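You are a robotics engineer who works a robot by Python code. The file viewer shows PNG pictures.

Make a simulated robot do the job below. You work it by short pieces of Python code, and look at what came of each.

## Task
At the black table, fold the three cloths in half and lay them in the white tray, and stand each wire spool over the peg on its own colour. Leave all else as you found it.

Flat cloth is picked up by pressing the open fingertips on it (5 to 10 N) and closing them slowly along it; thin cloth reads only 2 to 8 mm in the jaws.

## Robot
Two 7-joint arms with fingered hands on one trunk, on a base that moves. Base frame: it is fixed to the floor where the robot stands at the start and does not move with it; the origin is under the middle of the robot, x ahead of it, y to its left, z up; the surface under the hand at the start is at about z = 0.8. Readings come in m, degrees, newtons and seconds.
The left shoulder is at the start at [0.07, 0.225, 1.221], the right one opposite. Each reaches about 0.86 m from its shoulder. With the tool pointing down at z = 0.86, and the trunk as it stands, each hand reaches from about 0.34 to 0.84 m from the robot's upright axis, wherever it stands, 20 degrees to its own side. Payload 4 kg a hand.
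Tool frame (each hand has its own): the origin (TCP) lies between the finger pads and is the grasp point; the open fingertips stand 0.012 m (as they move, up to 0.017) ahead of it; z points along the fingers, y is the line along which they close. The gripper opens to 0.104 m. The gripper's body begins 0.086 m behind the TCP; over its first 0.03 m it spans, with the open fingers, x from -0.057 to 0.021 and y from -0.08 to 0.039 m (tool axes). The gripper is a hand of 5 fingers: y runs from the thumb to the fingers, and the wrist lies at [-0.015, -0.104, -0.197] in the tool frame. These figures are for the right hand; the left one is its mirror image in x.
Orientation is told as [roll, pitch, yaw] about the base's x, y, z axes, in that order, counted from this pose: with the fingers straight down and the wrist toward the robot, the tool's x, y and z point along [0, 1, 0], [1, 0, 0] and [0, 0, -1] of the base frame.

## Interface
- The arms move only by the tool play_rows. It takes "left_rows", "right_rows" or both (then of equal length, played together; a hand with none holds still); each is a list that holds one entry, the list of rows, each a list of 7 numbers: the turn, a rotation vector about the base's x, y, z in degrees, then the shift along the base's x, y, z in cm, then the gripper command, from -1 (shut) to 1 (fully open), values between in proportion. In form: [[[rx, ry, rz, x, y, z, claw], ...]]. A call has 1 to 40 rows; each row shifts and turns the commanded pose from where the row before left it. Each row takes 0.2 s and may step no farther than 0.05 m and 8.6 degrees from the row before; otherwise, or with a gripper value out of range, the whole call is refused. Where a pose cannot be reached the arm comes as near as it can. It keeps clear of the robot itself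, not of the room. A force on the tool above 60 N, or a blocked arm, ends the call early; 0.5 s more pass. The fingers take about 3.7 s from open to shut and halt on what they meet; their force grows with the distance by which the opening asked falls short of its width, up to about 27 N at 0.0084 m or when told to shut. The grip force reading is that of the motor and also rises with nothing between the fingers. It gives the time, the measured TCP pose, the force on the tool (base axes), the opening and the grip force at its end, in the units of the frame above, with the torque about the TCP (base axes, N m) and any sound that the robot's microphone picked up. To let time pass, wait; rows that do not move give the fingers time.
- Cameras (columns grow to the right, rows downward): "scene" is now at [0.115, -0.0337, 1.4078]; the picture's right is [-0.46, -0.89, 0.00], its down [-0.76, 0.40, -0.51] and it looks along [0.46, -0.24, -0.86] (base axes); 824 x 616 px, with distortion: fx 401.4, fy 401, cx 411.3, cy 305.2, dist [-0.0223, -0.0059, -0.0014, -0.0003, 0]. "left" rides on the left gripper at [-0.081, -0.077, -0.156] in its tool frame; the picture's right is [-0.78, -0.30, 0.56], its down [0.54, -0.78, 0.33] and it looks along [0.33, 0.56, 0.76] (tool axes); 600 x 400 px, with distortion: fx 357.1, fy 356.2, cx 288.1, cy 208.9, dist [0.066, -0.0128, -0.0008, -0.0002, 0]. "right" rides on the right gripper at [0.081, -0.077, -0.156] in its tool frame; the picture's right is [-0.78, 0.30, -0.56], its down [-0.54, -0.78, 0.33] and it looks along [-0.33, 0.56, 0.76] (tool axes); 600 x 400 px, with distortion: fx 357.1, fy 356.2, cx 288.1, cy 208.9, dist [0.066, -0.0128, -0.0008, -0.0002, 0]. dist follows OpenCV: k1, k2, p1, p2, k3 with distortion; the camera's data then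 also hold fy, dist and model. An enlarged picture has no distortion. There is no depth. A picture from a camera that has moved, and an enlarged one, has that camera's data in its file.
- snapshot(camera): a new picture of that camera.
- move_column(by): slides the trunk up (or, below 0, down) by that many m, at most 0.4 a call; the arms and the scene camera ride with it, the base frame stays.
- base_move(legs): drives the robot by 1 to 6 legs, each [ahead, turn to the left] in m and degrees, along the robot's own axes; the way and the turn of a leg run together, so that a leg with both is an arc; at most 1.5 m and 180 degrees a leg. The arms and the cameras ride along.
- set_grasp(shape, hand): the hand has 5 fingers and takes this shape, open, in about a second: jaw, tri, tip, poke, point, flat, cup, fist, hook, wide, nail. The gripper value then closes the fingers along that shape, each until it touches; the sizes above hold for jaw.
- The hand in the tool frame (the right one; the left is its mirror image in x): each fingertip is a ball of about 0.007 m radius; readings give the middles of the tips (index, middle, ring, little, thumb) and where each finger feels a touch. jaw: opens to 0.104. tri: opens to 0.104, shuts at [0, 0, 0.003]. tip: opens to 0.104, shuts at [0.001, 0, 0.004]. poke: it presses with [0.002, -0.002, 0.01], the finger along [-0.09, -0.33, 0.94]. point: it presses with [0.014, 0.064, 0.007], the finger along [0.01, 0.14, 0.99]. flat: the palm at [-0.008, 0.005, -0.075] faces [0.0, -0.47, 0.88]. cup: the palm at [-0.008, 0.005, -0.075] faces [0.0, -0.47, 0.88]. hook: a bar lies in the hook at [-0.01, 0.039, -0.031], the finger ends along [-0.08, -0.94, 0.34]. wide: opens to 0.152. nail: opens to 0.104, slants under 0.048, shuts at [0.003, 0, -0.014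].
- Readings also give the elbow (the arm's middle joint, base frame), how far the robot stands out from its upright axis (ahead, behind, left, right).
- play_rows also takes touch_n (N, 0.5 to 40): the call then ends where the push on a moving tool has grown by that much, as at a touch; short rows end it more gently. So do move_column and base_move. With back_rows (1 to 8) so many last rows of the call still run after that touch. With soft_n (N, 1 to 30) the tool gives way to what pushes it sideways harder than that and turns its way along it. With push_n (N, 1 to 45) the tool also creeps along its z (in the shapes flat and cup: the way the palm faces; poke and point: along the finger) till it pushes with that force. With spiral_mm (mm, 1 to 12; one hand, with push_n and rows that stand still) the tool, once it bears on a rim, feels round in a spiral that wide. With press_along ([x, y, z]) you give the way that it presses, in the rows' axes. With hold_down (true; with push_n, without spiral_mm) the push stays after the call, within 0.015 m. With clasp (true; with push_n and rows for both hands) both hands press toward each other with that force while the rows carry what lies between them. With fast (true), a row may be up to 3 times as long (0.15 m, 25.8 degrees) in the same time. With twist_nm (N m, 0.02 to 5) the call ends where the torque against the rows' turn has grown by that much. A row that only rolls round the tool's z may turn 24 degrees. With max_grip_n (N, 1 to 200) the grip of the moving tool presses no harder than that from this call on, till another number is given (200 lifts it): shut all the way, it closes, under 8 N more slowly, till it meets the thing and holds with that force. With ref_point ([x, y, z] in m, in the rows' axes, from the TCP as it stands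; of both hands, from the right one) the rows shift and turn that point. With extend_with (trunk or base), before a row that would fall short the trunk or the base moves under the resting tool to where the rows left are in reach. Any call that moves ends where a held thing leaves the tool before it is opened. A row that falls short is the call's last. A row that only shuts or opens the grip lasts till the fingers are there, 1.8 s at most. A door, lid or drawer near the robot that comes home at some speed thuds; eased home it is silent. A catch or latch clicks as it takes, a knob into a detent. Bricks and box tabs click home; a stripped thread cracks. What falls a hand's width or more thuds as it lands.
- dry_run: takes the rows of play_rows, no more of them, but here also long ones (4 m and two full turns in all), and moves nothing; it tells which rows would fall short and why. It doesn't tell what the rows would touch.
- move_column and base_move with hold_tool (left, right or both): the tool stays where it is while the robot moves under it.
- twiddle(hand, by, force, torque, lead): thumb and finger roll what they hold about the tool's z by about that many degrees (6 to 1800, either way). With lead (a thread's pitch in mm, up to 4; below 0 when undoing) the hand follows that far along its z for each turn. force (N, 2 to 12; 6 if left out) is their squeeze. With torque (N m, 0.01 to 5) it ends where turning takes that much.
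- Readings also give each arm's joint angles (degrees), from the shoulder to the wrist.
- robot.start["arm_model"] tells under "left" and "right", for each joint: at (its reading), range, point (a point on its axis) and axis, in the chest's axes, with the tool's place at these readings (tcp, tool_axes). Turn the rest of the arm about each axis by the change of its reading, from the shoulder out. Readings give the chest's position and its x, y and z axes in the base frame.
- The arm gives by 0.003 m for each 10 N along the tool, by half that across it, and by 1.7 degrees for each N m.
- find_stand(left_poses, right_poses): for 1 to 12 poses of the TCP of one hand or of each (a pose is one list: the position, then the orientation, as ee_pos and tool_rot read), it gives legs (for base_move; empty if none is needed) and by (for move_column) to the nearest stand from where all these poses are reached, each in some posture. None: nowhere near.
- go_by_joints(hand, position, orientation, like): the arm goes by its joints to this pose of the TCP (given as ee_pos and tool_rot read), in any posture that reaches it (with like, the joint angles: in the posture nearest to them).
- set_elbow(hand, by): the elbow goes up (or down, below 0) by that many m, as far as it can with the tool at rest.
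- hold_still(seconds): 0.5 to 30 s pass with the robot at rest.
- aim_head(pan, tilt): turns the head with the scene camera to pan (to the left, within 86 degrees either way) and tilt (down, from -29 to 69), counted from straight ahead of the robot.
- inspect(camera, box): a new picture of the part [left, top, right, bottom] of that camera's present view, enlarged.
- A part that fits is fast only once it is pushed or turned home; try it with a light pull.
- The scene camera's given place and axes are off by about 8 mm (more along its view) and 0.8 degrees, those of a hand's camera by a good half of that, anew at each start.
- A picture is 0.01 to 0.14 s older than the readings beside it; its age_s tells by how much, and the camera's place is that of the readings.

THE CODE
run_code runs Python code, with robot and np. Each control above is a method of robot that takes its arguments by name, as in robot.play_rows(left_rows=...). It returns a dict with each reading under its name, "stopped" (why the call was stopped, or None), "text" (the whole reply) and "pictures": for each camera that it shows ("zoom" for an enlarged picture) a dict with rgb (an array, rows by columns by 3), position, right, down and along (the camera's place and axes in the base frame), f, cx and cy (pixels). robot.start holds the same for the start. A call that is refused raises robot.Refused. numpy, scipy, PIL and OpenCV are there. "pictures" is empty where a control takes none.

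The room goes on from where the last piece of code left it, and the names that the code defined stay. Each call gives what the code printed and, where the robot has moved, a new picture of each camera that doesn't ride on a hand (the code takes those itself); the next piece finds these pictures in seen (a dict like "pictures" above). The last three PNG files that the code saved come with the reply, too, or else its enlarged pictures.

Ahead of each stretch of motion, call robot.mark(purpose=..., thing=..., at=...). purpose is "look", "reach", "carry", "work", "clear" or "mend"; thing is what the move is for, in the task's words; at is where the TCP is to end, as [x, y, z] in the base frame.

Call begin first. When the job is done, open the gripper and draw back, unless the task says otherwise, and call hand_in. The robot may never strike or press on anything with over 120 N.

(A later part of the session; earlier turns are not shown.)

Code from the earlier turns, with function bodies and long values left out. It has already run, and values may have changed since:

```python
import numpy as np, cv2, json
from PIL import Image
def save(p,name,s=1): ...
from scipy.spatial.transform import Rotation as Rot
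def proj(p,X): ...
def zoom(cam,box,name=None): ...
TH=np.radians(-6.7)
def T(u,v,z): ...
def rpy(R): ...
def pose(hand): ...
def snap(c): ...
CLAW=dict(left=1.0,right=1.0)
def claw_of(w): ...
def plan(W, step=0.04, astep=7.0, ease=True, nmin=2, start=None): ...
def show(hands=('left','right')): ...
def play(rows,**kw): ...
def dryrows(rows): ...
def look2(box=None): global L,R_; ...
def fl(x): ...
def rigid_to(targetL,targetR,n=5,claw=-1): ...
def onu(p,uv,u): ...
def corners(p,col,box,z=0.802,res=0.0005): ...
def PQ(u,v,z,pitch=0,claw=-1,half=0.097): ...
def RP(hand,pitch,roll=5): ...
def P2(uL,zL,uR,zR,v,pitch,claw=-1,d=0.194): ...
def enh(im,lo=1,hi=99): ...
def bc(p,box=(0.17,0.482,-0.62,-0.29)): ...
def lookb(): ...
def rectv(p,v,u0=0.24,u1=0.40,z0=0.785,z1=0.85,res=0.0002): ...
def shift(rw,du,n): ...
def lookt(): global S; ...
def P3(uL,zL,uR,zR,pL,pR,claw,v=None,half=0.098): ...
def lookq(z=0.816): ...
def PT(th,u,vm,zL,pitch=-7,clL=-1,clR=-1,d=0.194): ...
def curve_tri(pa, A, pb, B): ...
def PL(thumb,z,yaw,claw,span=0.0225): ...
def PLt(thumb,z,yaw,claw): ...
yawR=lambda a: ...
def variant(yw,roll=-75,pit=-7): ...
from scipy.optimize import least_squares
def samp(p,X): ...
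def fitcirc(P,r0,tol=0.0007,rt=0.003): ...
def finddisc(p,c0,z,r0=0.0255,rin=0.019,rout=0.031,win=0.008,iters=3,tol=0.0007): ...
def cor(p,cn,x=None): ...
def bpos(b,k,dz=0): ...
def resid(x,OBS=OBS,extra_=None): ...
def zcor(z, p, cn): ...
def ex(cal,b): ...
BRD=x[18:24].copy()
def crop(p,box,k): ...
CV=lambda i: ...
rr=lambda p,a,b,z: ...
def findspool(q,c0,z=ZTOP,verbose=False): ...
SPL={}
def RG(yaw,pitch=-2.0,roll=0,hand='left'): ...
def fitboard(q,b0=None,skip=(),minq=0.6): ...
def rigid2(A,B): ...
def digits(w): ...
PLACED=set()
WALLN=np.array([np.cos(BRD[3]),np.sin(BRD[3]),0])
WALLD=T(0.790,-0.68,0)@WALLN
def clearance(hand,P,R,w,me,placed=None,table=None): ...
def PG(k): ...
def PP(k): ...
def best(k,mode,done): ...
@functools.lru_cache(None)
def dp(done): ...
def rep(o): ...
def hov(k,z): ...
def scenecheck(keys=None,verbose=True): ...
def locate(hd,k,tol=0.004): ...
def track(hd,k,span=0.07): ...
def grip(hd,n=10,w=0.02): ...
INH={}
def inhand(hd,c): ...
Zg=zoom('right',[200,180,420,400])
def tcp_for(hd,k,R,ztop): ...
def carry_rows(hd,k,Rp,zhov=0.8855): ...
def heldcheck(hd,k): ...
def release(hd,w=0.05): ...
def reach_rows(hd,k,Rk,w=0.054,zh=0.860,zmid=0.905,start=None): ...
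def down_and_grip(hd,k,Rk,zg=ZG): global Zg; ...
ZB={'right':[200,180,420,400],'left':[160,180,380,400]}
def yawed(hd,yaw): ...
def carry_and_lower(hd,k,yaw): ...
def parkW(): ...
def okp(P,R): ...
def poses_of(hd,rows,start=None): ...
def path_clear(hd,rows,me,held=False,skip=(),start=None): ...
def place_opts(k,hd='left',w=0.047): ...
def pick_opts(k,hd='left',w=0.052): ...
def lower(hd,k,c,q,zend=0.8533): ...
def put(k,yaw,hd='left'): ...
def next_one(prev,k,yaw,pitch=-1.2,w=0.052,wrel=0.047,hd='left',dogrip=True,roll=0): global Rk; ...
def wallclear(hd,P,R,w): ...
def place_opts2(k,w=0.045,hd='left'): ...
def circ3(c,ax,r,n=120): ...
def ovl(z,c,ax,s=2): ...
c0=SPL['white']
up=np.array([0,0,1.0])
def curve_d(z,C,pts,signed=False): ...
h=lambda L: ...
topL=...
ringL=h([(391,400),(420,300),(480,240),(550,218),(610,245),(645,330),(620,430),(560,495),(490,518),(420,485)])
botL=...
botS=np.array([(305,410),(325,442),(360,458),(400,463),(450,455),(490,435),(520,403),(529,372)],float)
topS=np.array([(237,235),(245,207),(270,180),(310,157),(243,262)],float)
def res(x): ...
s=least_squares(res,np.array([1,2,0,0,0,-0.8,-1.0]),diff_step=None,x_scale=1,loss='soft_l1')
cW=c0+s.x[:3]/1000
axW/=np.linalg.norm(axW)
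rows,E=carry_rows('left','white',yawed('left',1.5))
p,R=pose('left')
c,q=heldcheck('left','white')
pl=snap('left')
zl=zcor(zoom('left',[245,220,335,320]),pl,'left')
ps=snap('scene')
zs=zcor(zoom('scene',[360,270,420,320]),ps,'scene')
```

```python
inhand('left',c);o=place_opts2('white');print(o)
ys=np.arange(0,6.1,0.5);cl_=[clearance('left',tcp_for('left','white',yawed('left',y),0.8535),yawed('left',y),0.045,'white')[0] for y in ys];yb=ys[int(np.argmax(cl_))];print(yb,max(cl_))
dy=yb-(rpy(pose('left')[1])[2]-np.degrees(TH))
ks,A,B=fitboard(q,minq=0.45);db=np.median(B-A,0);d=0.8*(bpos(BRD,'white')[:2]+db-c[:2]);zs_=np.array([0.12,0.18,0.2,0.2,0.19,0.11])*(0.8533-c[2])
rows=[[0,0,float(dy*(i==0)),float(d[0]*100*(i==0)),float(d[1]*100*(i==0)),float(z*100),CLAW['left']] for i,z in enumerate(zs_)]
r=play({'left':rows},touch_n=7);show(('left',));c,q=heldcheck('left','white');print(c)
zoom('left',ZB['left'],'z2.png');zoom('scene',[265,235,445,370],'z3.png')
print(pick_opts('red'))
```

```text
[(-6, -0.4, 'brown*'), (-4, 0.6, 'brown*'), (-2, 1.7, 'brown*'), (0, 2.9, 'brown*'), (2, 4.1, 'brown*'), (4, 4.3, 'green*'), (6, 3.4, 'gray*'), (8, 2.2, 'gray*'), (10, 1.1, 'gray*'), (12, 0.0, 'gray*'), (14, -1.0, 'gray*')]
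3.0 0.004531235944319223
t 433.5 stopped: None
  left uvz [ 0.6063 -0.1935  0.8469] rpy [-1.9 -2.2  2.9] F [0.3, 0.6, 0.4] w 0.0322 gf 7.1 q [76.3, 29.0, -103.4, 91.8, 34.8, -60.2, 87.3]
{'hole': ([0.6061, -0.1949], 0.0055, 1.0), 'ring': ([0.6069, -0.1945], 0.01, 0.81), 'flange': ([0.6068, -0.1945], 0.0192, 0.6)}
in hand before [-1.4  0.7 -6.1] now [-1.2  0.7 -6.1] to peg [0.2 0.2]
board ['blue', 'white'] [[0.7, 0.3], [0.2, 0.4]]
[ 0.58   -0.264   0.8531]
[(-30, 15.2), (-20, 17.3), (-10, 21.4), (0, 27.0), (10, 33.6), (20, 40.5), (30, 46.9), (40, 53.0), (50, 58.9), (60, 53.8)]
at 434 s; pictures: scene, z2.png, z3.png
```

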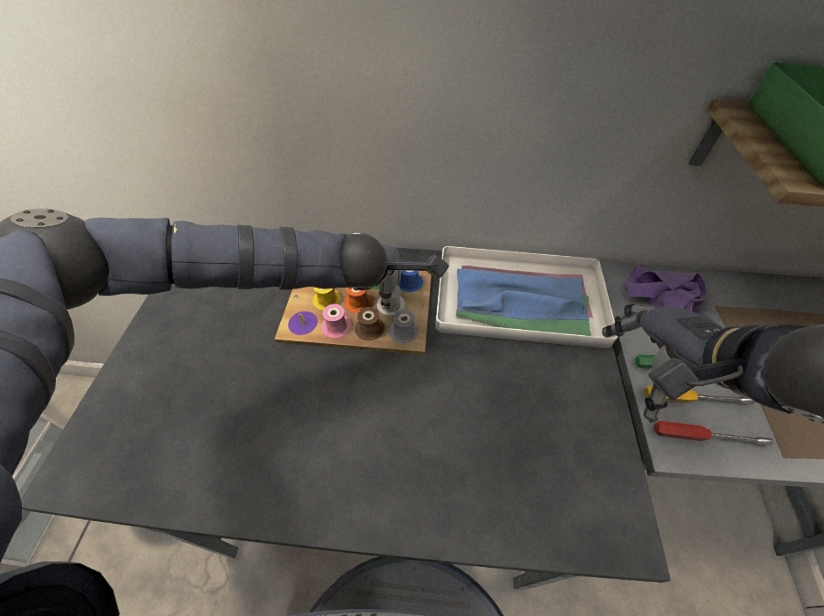

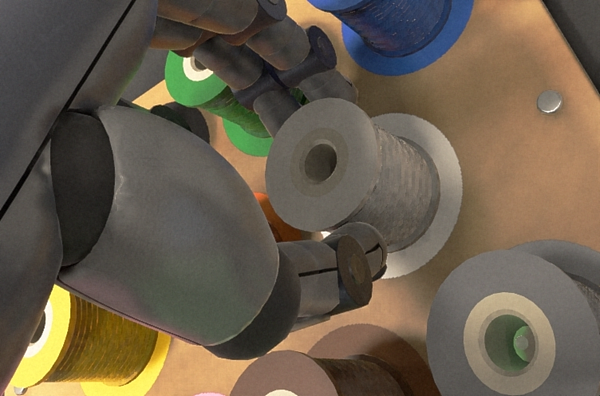

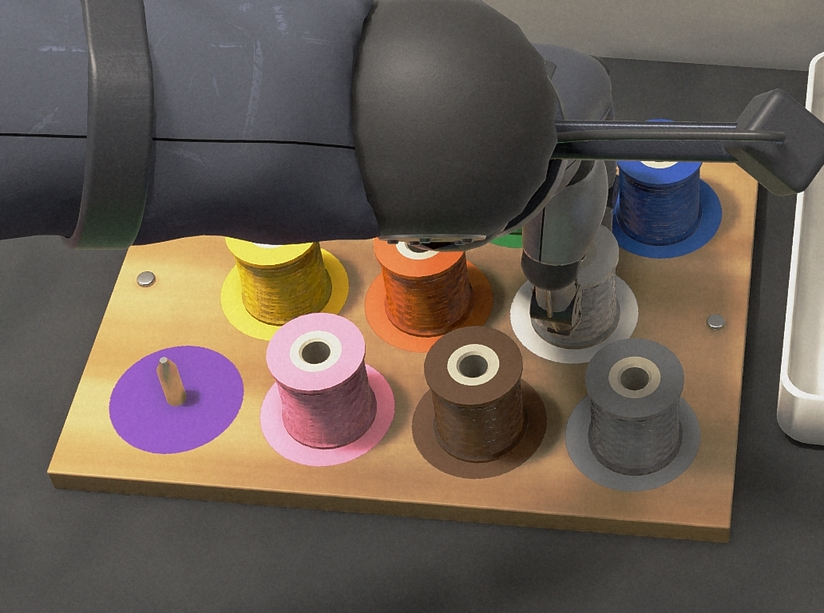

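```python
def grip(hd,n=10,w=0.02):
    return play({hd:[[0,0,0,0,0,0,claw_of(w)]]*2},max_grip_n=n)
ok=next_one('white','red',25,wrel=0.045);print(ok,place_opts('red'))
```

```text
path (0.0065, 'brown*') pick (0.043873589436149475, 'purple') {'every row is in reach': ''}
wall on the way 0.0503
t 435.0 stopped: None
  left uvz [ 0.6064 -0.1936  0.847 ] rpy [-1.9 -2.2  2.9] F [0.2, 0.7, 0.6] w 0.0443 gf 0.0 q [76.3, 28.9, -103.4, 91.8, 34.8, -60.2, 87.3]
t 438.7 stopped: None
  left uvz [0.6604 0.2467 0.86  ] rpy [-0.1 -1.1 25.4] F [-0.1, -0.3, 0.6] w 0.0512 gf 0.0 q [76.9, 54.0, -101.3, 54.8, 70.0, -35.1, 42.2]
brown [-2.2 -0.9]; green [-2.   0.1]; yellow [-1.9 -1.4]; orange [-2.  -0.6]; pink [-1.6 -1.3]; gray [-2.2 -1.3]; red [-1.2 -0.5]; purple [-1.7 -0.7]; white [-2.1 -0.9]; blue [-2.4  0.5]; black [-2.   0.6]; 
{'hole': ([0.6607, 0.2468], 0.0056, 1.0), 'ring': ([0.661, 0.2474], 0.0101, 1.0), 'flange': ([0.661, 0.2474], 0.0191, 0.83)}
red offset mm [-0.   0.8]
t 440.0 stopped: None
  left uvz [0.661  0.2473 0.8342] rpy [-0.1 -1.  24.9] F [0.7, 0.1, 1.2] w 0.0512 gf 0.1 q [73.5, 51.8, -100.6, 50.8, 71.3, -32.0, 40.3]
{'hole': ([0.6606, 0.2461], 0.0055, 0.99), 'ring': ([0.6608, 0.2468], 0.0101, 1.0), 'flange': ([0.6608, 0.2466], 0.0191, 0.59)}
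red offset mm [-0.2 -0.7]
t 441.5 stopped: None
  left uvz [0.6611 0.2472 0.8342] rpy [-0.1 -1.1 24.9] F [0.5, 0.3, 1.2] w 0.0304 gf 9.7 q [73.5, 51.8, -100.6, 50.7, 71.2, -32.0, 40.4]
[[-0.0075, 0.0209, 0.0037], [0.0093, 0.0212, 0.0041]] [-0.0004, -0.0245, 0.0032] [[-0.0079, 0.0172, 0.0042], [0.0071, 0.016, 0.0034], None, None, [-0.0016, -0.019, 0.0036]]
{'hole': ([0.6604, 0.2464], 0.0055, 0.96), 'ring': ([0.6607, 0.247], 0.0101, 1.0), 'flange': ([0.6606, 0.2467], 0.0192, 0.7)}
red offset mm [-0.3 -0.4]
in hand mm [-0.  -0.3 -6.5]
True [(-20, 21.0), (-15, 17.2), (-10, 13.4), (-5, 9.7), (0, 6.2), (5, 3.1), (10, 0.4), (15, -1.7), (20, -3.0), (25, -3.7), (30, -3.8)]
at 442 s; pictures: scene, l.png, z3.png, z2.png
```

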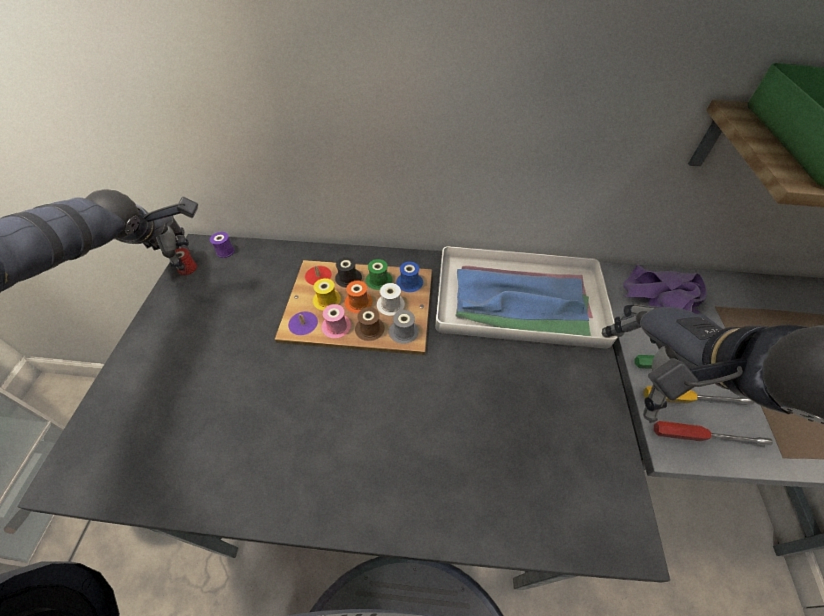

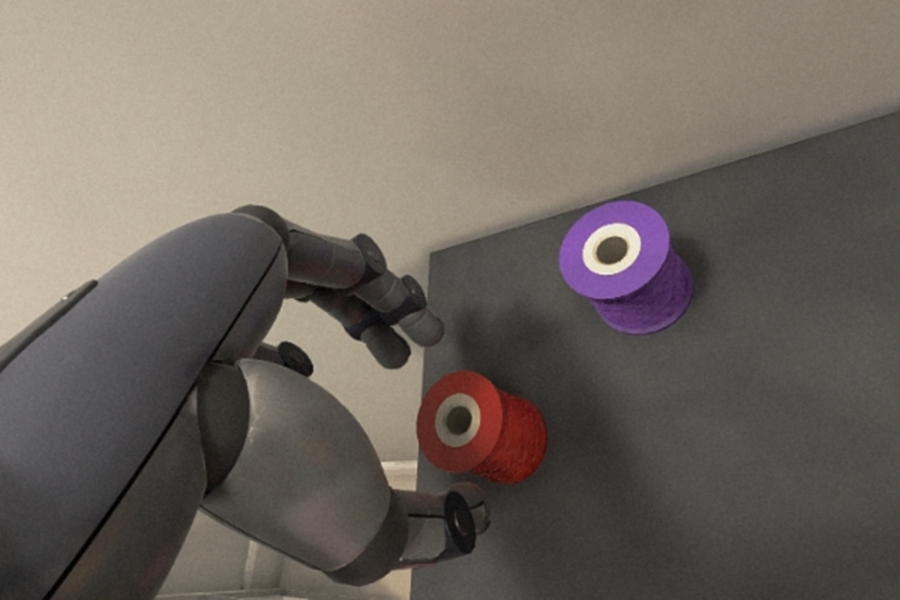

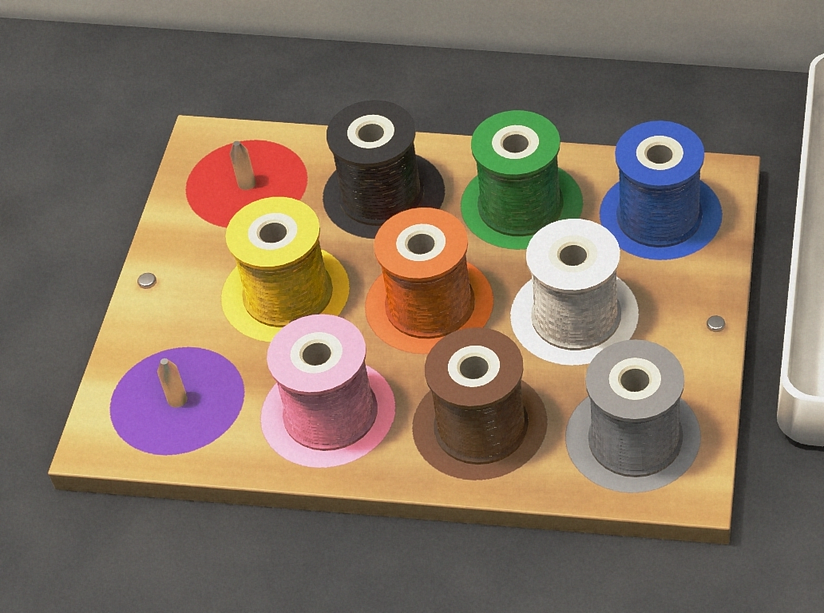

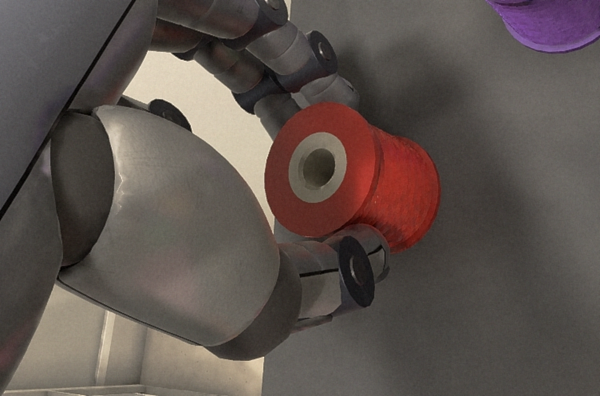

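```python
q=cor(snap('left'),'left');im=np.asarray(q['rgb']).astype(float).sum(2);pts=[]
for s_ in np.arange(0.10,0.27,0.01):
    ds=np.arange(-0.015,0.015,0.0003);base=T(0.77,s_,0.8005);base=base+(WALLD-base@WALLN)*WALLN
    P_=base+np.outer(ds,WALLN);col,okk=samp(q,P_)
    if okk.all():
        g=np.gradient(cv2.GaussianBlur(col.sum(1)[None],(0,0),1.5)[0]);pts.append((round(s_,2),round(ds[np.argmax(g)]*1000,1)))
print('table far edge vs wall model (mm)',pts)
ok=put('red',-8)
```

```text
table far edge vs wall model (mm) [(np.float64(0.11), np.float64(-2.1)), (np.float64(0.12), np.float64(-2.1)), (np.float64(0.13), np.float64(-2.1)), (np.float64(0.14), np.float64(-2.1)), (np.float64(0.15), np.float64(-2.1)), (np.float64(0.16), np.float64(-1.8)), (np.float64(0.17), np.float64(-2.1)), (np.float64(0.18), np.float64(-2.1)), (np.float64(0.19), np.float64(-14.1)), (np.float64(0.2), np.float64(0.6)), (np.float64(0.21), np.float64(-1.5)), (np.float64(0.22), np.float64(-2.1)), (np.float64(0.23), np.float64(-1.8)), (np.float64(0.24), np.float64(-2.1)), (np.float64(0.25), np.float64(-2.1)), (np.float64(0.26), np.float64(-2.1))]
path (0.024, 'spool-black')
t 444.8 stopped: None
  left uvz [ 0.6631 -0.0383  0.8791] rpy [-0.  -1.1 -7.9] F [0.2, -0.5, 1.1] w 0.0304 gf 9.5 q [82.0, 44.0, -103.7, 80.9, 58.7, -39.2, 46.6]
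{'hole': ([0.6613, -0.0394], 0.0055, 0.83), 'ring': ([0.662, -0.0391], 0.0102, 1.0), 'flange': ([0.662, -0.039], 0.019, 0.59)}
in hand before [-0.  -0.3 -6.5] now [-0.9 -0.9 -6.5] to peg [-1.1 -0.7]
board ['red', 'black', 'green'] [[0.1, 0.6], [0.0, 0.2], [0.0, 0.2]]
t 446.6 stopped: None
  left uvz [ 0.6646 -0.0374  0.8469] rpy [ 0.  -1.2 -7.9] F [1.2, 0.1, 0.1] w 0.0301 gf 10.0 q [78.2, 42.4, -103.5, 77.4, 56.2, -36.2, 47.4]
{'hole': ([0.6631, -0.0383], 0.0054, 0.89), 'ring': ([0.6637, -0.0379], 0.0101, 1.0), 'flange': ([0.6638, -0.0379], 0.019, 0.58)}
in hand before [-0.  -0.3 -6.5] now [-0.6 -0.7 -6.5] to peg [0.7 0.2]
board ['red', 'black', 'green'] [[0.3, 0.5], [0.3, 0.3], [0.2, 0.3]]
seated
at 447 s; pictures: scene, z2.png, z3.png
```

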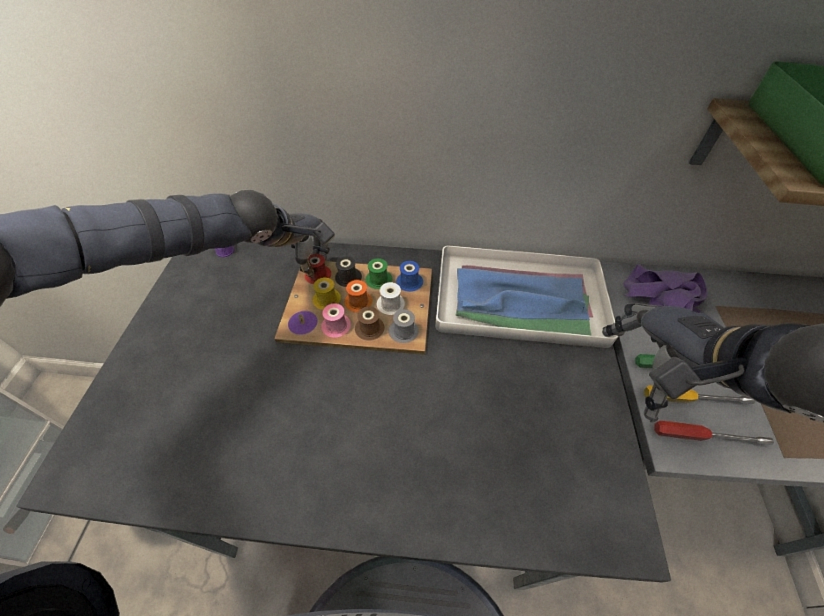

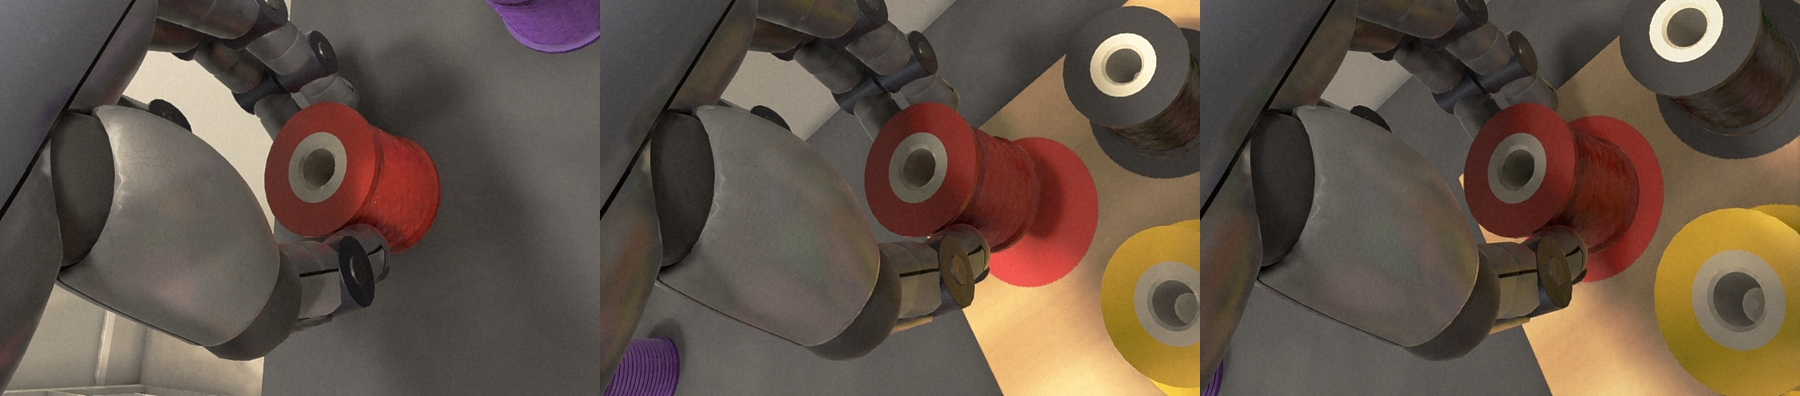

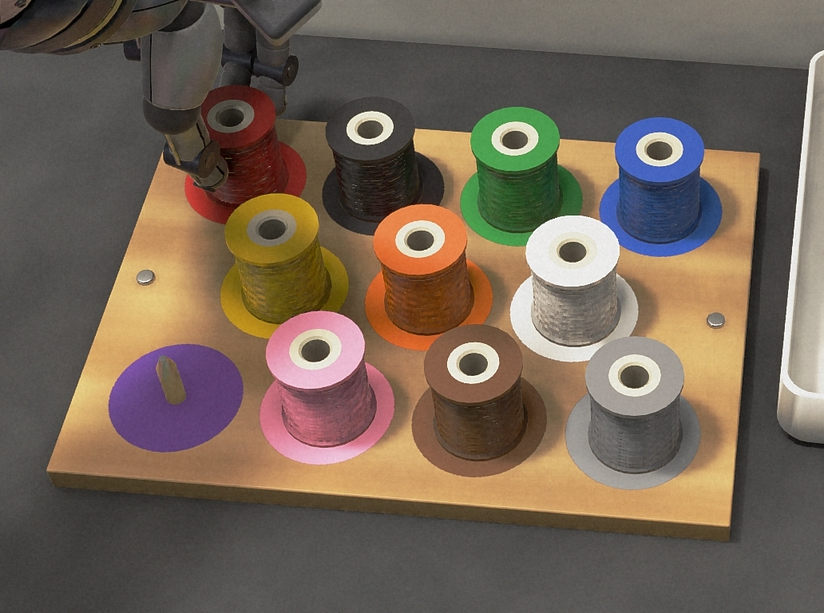

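```python
Rk=RG(60,-2.5,-6.5);w=0.05;PLACED.add('red')
def purple_rows():
    p,R=pose('left');cl=claw_of(0.047);c2=claw_of(w);E=hov('purple',0.860)
    sl=lambda t:Rot.from_rotvec(Rot.from_matrix(Rk@R.T).as_rotvec()*t).as_matrix()@R
    return plan({'left':[(p+[0,0,0.026],R,cl),(p+T(0,0.015,0.045),sl(0.04),cl),(T(0.672,0.09,0.90),sl(0.58),c2),(E+T(-0.014,-0.01,0.014),sl(0.985),c2),(E,Rk,c2)]},step=0.03)
c0_=CLAW['left'];CLAW['left']=claw_of(0.047);rows=purple_rows();CLAW['left']=c0_
pc=path_clear('left',rows,'red');d=dryrows({'left':rows['left']+[[0,0,0,0,0,-1.3,claw_of(w)]]*2})
wl=min(float(wallclear('left',p,R,ww)) for p,R,ww in poses_of('left',rows));print(len(rows['left']),pc,wl,d,clearance('left',PG('purple'),Rk,w,'purple'))
for y in(10,15,20,25):
    Rp=RG(y,-2.5,-6.5);print(y,clearance('left',PP('purple'),Rp,0.047,'purple'),okp(PP('purple'),Rp))
if pc[0]>0.004 and wl>0.009 and 'every row is in reach' in d:
    robot.mark(purpose='clear',thing='red wire spool',at=[float(x) for x in pose('left')[0]+[0,0,0.03]])
    r=release('left',0.047)
    robot.mark(purpose='reach',thing='purple wire spool',at=[float(x) for x in PG('purple')])
    r=play(purple_rows());show(('left',))
    o=scenecheck(list(SPL));c=locate('left','purple');save(snap('left'),'l.png',1.5);zoom('scene',[130,150,310,285],'z2.png');zoom('scene',[265,235,445,370],'z3.png')
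```

```text
14 (0.012, 'purple') 0.012430170664285598 {'every row is in reach': ''} (0.012430170664285487, 'wall')
10 (0.01001535588255589, 'yellow*') ok
15 (0.012325110294961666, 'yellow*') ok
20 (0.014898772563744157, 'yellow*') ok
25 (0.017672968615505904, 'yellow*') ok
t 451.4 stopped: None
  left uvz [0.7194 0.1869 0.8594] rpy [-6.5 -2.6 59.7] F [0.8, -0.3, 0.9] w 0.0484 gf 0.0 q [75.3, 36.0, -96.6, 41.9, 51.9, -54.3, 86.8]
brown [-2.1 -0.8]; green [-1.9  0.2]; yellow [-1.9 -1.3]; orange [-1.9 -0.5]; pink [-1.5 -1.2]; gray [-2.1 -1.2]; red [-1.5 -0.3]; purple [-1.6 -0.7]; white [-1.9 -0.9]; blue [-2.3  0.6]; black [-1.9  0.7]; 
{'hole': ([0.7179, 0.1871], 0.0055, 0.91), 'ring': ([0.718, 0.1875], 0.0101, 1.0), 'flange': ([0.718, 0.1876], 0.0193, 0.54)}
purple offset mm [-0.8  1.3]
at 451 s; pictures: scene, l.png, z2.png, z3.png
```

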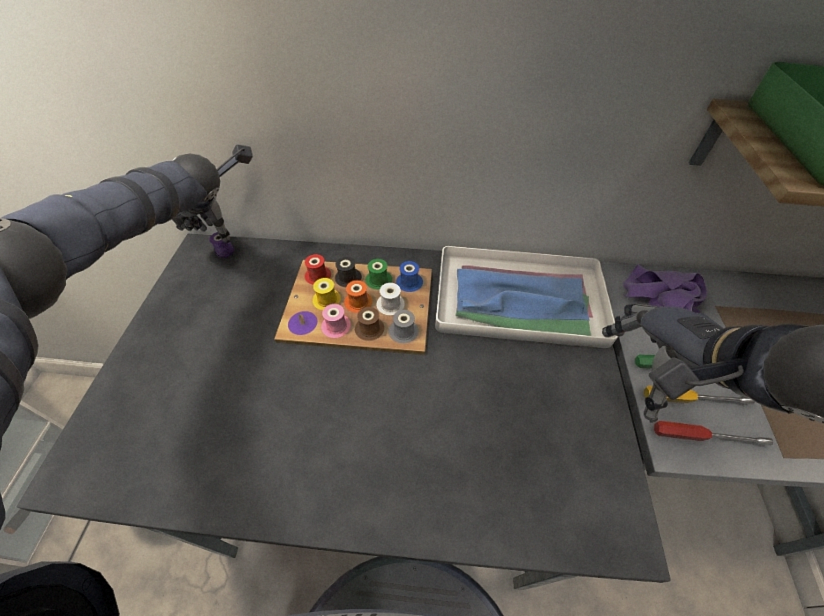

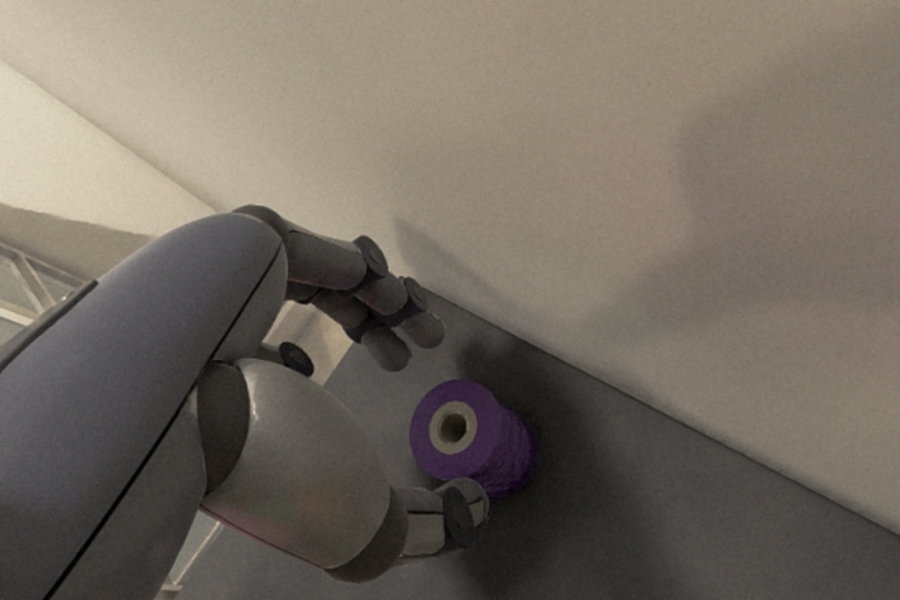

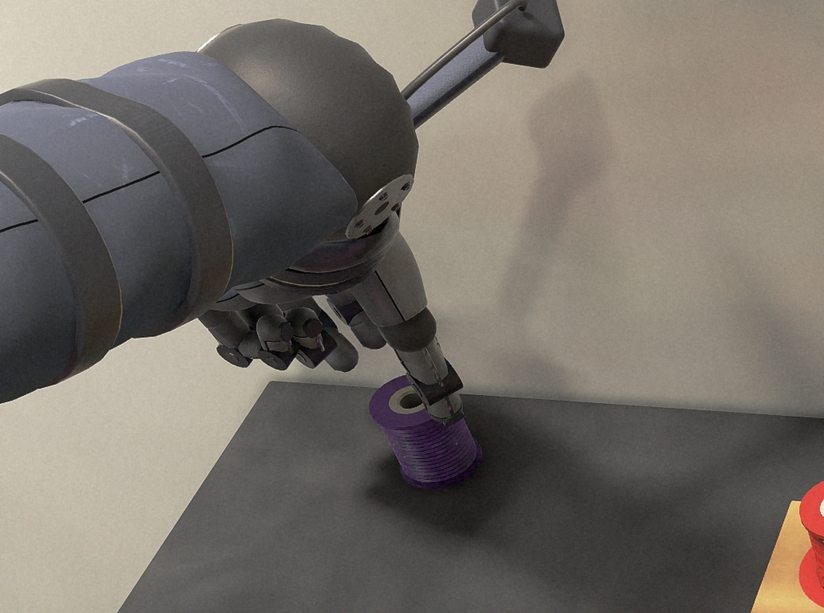

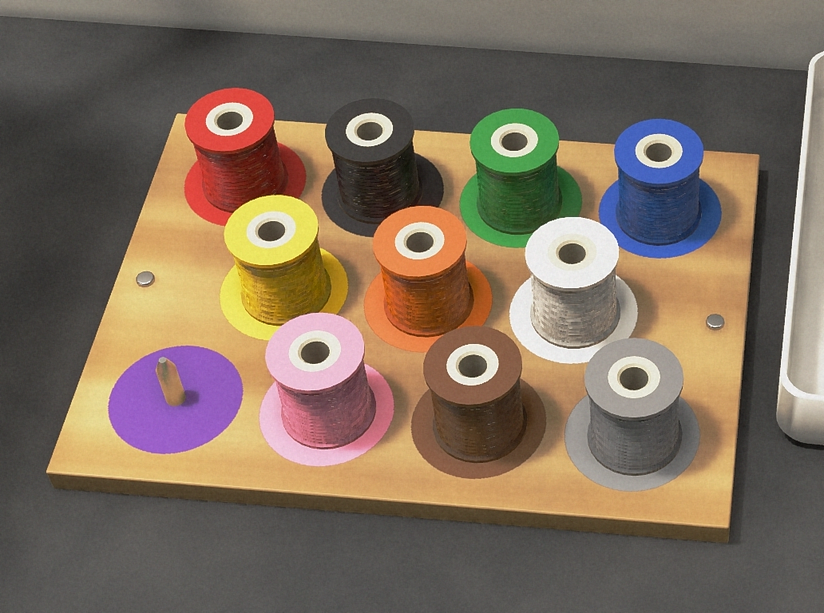

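```python
SPL['purple']=(SPL['purple']+c)/2
ok=down_and_grip('left','purple',Rk,zg=0.834);save(Zg,'z2.png');print(ok)
c=locate('left','purple');pl=snap('left');zl=zcor(zoom('left',[245,220,335,320]),pl,'left');Image.fromarray(ovl(zl,c,up)).save('z1.png')
rows,E=carry_rows('left','purple',yawed('left',20));print(min(float(wallclear('left',p,R,0.033)) for p,R,ww in poses_of('left',rows)))
```

```text
t 452.8 stopped: None
  left uvz [0.7182 0.1865 0.8341] rpy [-6.6 -2.7 60.1] F [0.9, -0.5, 1.1] w 0.0484 gf 0.1 q [72.6, 33.6, -96.0, 37.6, 51.3, -51.8, 87.2]
{'hole': ([0.718, 0.187], 0.0055, 0.87), 'ring': ([0.7179, 0.1876], 0.0101, 1.0), 'flange': ([0.718, 0.1874], 0.0193, 0.5)}
purple offset mm [-0.5  0.7]
t 454.3 stopped: None
  left uvz [0.7183 0.1865 0.8336] rpy [-6.5 -2.7 60.1] F [0.6, -0.5, 1.1] w 0.031 gf 10.2 q [72.5, 33.5, -96.0, 37.4, 51.3, -51.7, 87.2]
[[-0.0092, 0.021, 0.0045], [0.0082, 0.0209, 0.0043]] [0.0008, -0.0237, 0.0033] [[-0.0077, 0.0168, 0.0043], [0.006, 0.0167, 0.0043], None, None, [-0.0008, -0.0195, 0.003]]
{'hole': ([0.7179, 0.1867], 0.0054, 0.89), 'ring': ([0.7178, 0.1873], 0.0101, 1.0), 'flange': ([0.7178, 0.1874], 0.0189, 0.52)}
purple offset mm [-0.7  0.4]
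in hand mm [ 0.1  0.8 -7.1]
True
{'hole': ([0.718, 0.1867], 0.0054, 0.89), 'ring': ([0.7178, 0.1873], 0.0101, 1.0), 'flange': ([0.7179, 0.1874], 0.0191, 0.68)}
purple offset mm [-0.7  0.5]
0.016274754217324335
at 454 s; pictures: scene, z2.png, z1.png
```

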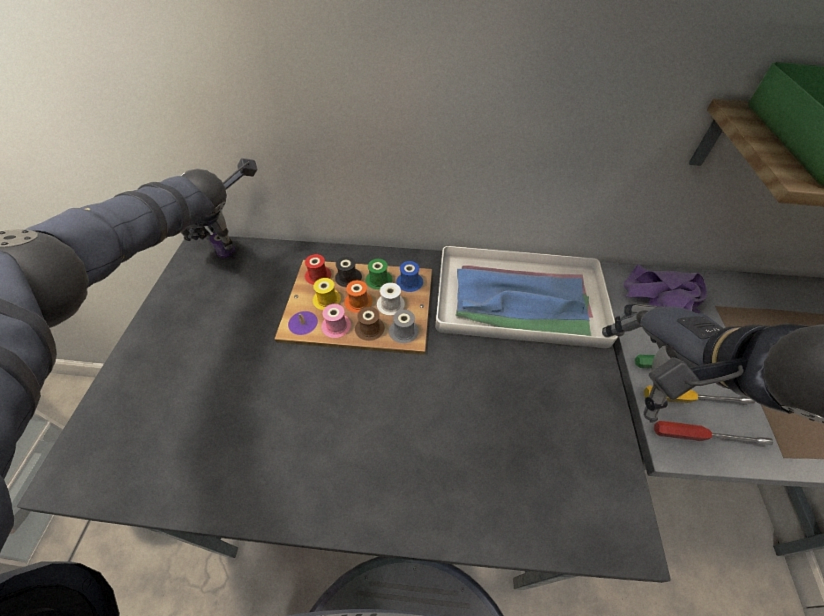

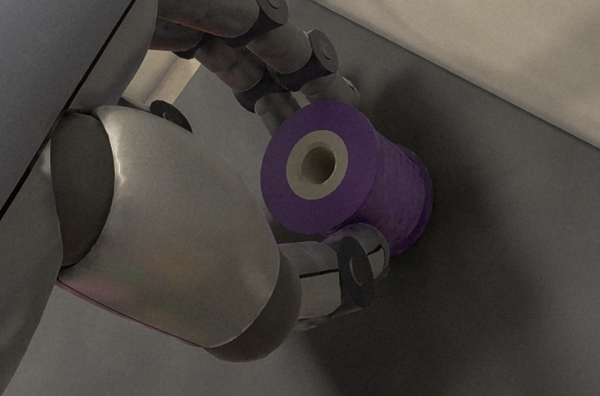

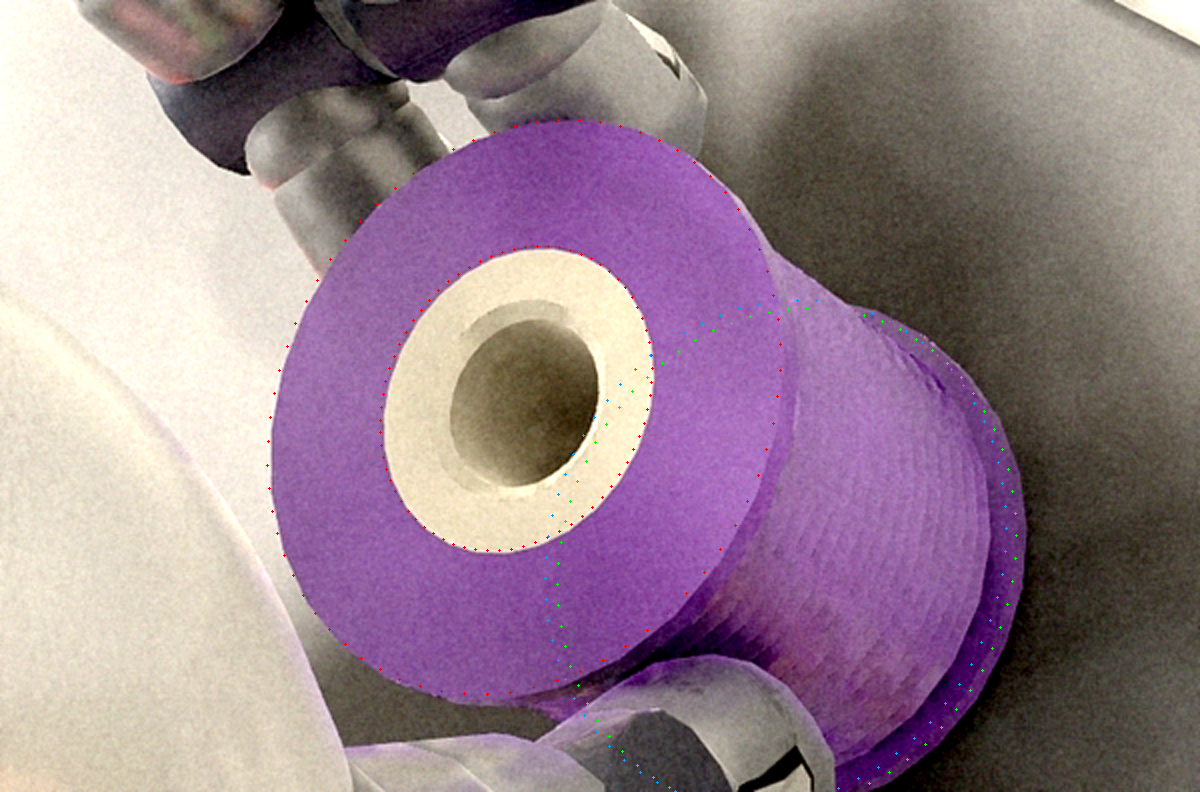

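```python
ok=put('purple',15)
p,R=pose('left');c,q=heldcheck('left','purple');pl=snap('left');zl=zcor(zoom('left',[245,220,335,320]),pl,'left');Image.fromarray(ovl(zl,c,up)).save('z1.png')
```

```text
path (0.0166, 'wall')
t 457.6 stopped: None
  left uvz [ 0.5419 -0.0421  0.8784] rpy [-6.4 -2.7 15. ] F [0.5, 0.0, 0.5] w 0.031 gf 9.7 q [77.4, 57.4, -103.2, 113.2, 31.0, -60.0, 94.0]
{'hole': ([0.5409, -0.0426], 0.0055, 1.0), 'ring': ([0.5414, -0.0419], 0.0101, 1.0), 'flange': ([0.5413, -0.0422], 0.0191, 0.47)}
in hand before [ 0.1  0.8 -7.1] now [-0.6 -0.1 -7.1] to peg [-1.7 -0.6]
board ['red', 'black', 'green', 'yellow', 'orange', 'white', 'purple', 'pink', 'brown'] [[-0.1, 1.1], [-0.1, 1.0], [-0.1, 1.1], [-0.2, 1.0], [-0.3, 1.1], [-0.3, 0.8], [-0.2, 1.2], [-0.3, 1.0], [-0.2, 1.0]]
t 459.4 stopped: None
  left uvz [ 0.5434 -0.0407  0.8466] rpy [-6.5 -2.7 15.1] F [0.7, -0.2, 0.6] w 0.031 gf 10.4 q [73.2, 55.8, -103.5, 109.8, 26.8, -57.5, 96.0]
{'hole': ([0.5426, -0.0411], 0.0055, 0.92), 'ring': ([0.5431, -0.0405], 0.0101, 1.0), 'flange': ([0.5431, -0.0405], 0.019, 0.41)}
in hand before [ 0.1  0.8 -7.1] now [-0.6  0.1 -7.1] to peg [0.2 0.6]
board ['red', 'black', 'green', 'yellow', 'orange', 'purple', 'pink', 'brown'] [[0.8, 0.8], [0.9, 0.7], [0.8, 0.6], [0.9, 0.8], [0.6, 0.7], [0.7, 1.1], [0.6, 0.8], [0.5, 1.1]]
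seated
{'hole': ([0.5426, -0.0411], 0.0055, 0.94), 'ring': ([0.5431, -0.0405], 0.0101, 1.0), 'flange': ([0.5431, -0.0405], 0.0191, 0.4)}
in hand before [ 0.1  0.8 -7.1] now [-0.6  0.1 -7.1] to peg [0.2 0.6]
board ['red', 'black', 'green', 'yellow', 'orange', 'purple', 'pink', 'brown'] [[0.8, 0.9], [1.0, 0.7], [0.9, 0.5], [0.8, 0.8], [0.6, 0.7], [0.7, 1.1], [0.6, 0.7], [0.5, 1.1]]
at 459 s; pictures: scene, z2.png, z3.png, z1.png
```

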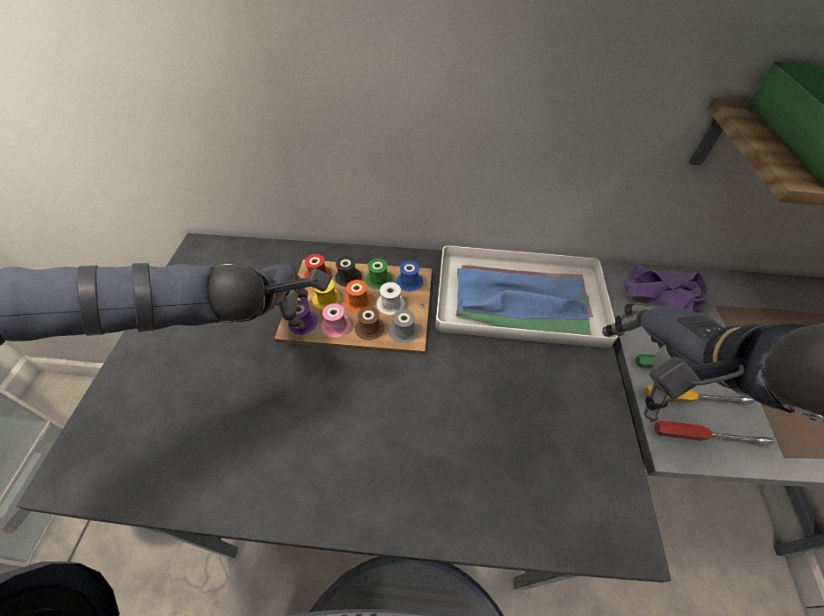

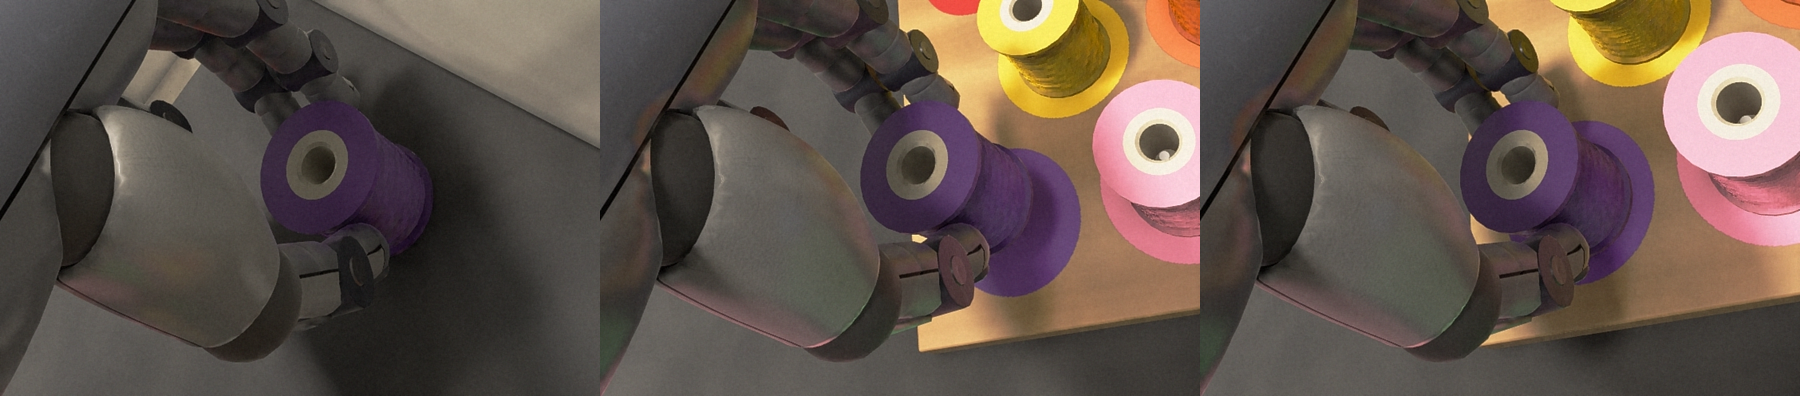

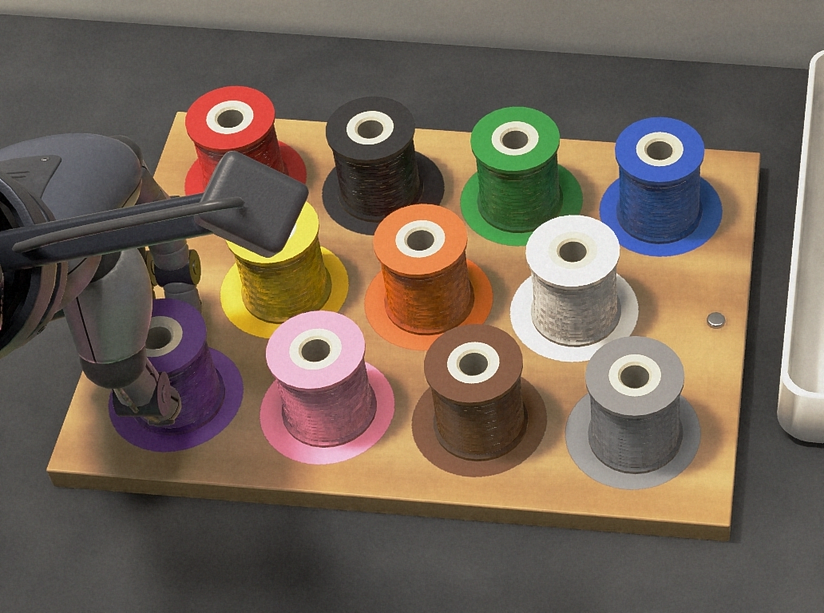

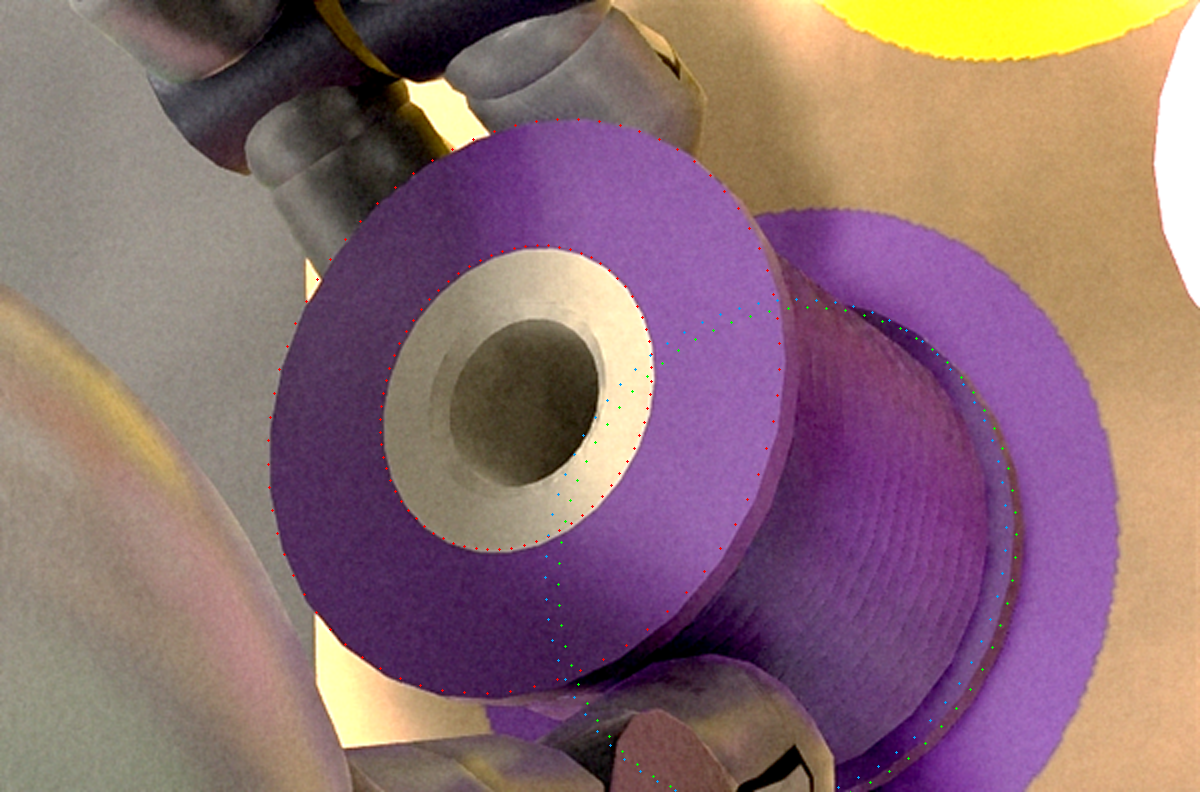

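```python
parkL=(T(0.42,-0.03,0.96),RG(0,-3))
def parkL_rows():
    p,R=pose('left');cl=claw_of(0.048)
    return plan({'left':[(p+[0,0,0.028],R,cl),(p+T(-0.015,0,0.06),R,claw_of(0.06)),(parkL[0],parkL[1],1)]},step=0.025)
c0_=CLAW['left'];CLAW['left']=claw_of(0.048);rows=parkL_rows();CLAW['left']=c0_
d=dryrows(rows);print(len(rows['left']),d)
if 'every row is in reach' in d:
    robot.mark(purpose='clear',thing='purple wire spool',at=[float(x) for x in parkL[0]])
    r=release('left',0.048);PLACED.add('purple')
    r=play(parkL_rows());show()
    o=scenecheck(list(SPL))
    zoom('scene',[265,235,445,370],'z3.png');zoom('scene',[425,225,625,375],'z2.png');look2()
```

```text
10 {'every row is in reach': ''}
t 463.4 stopped: None
  left uvz [ 0.4201 -0.0307  0.9598] rpy [ 0.2 -2.7  0. ] F [0.9, -0.6, 0.6] w 0.1008 gf 0.1 q [85.9, 76.8, -103.1, 141.0, 36.8, -66.4, 76.3]
  right uvz [ 0.4196 -0.54    0.9601] rpy [ 0.3 -3.  12. ] F [0.5, -0.7, 0.4] w 0.1038 gf 0.0 q [66.9, 81.3, -83.2, 141.1, 40.6, -58.9, 61.5]
brown [-2. -1.]; green [-1.9  0. ]; yellow [-1.8 -1.6]; orange [-1.9 -0.8]; pink [-1.4 -1.4]; gray [-2.1 -1.4]; red [-1.4 -0.5]; purple [-2.  -1.5]; white [-1.9 -1.1]; blue [-2.3  0.4]; black [-1.8  0.5];
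at 463 s; pictures: scene, z3.png, z2.png, r2.png
```

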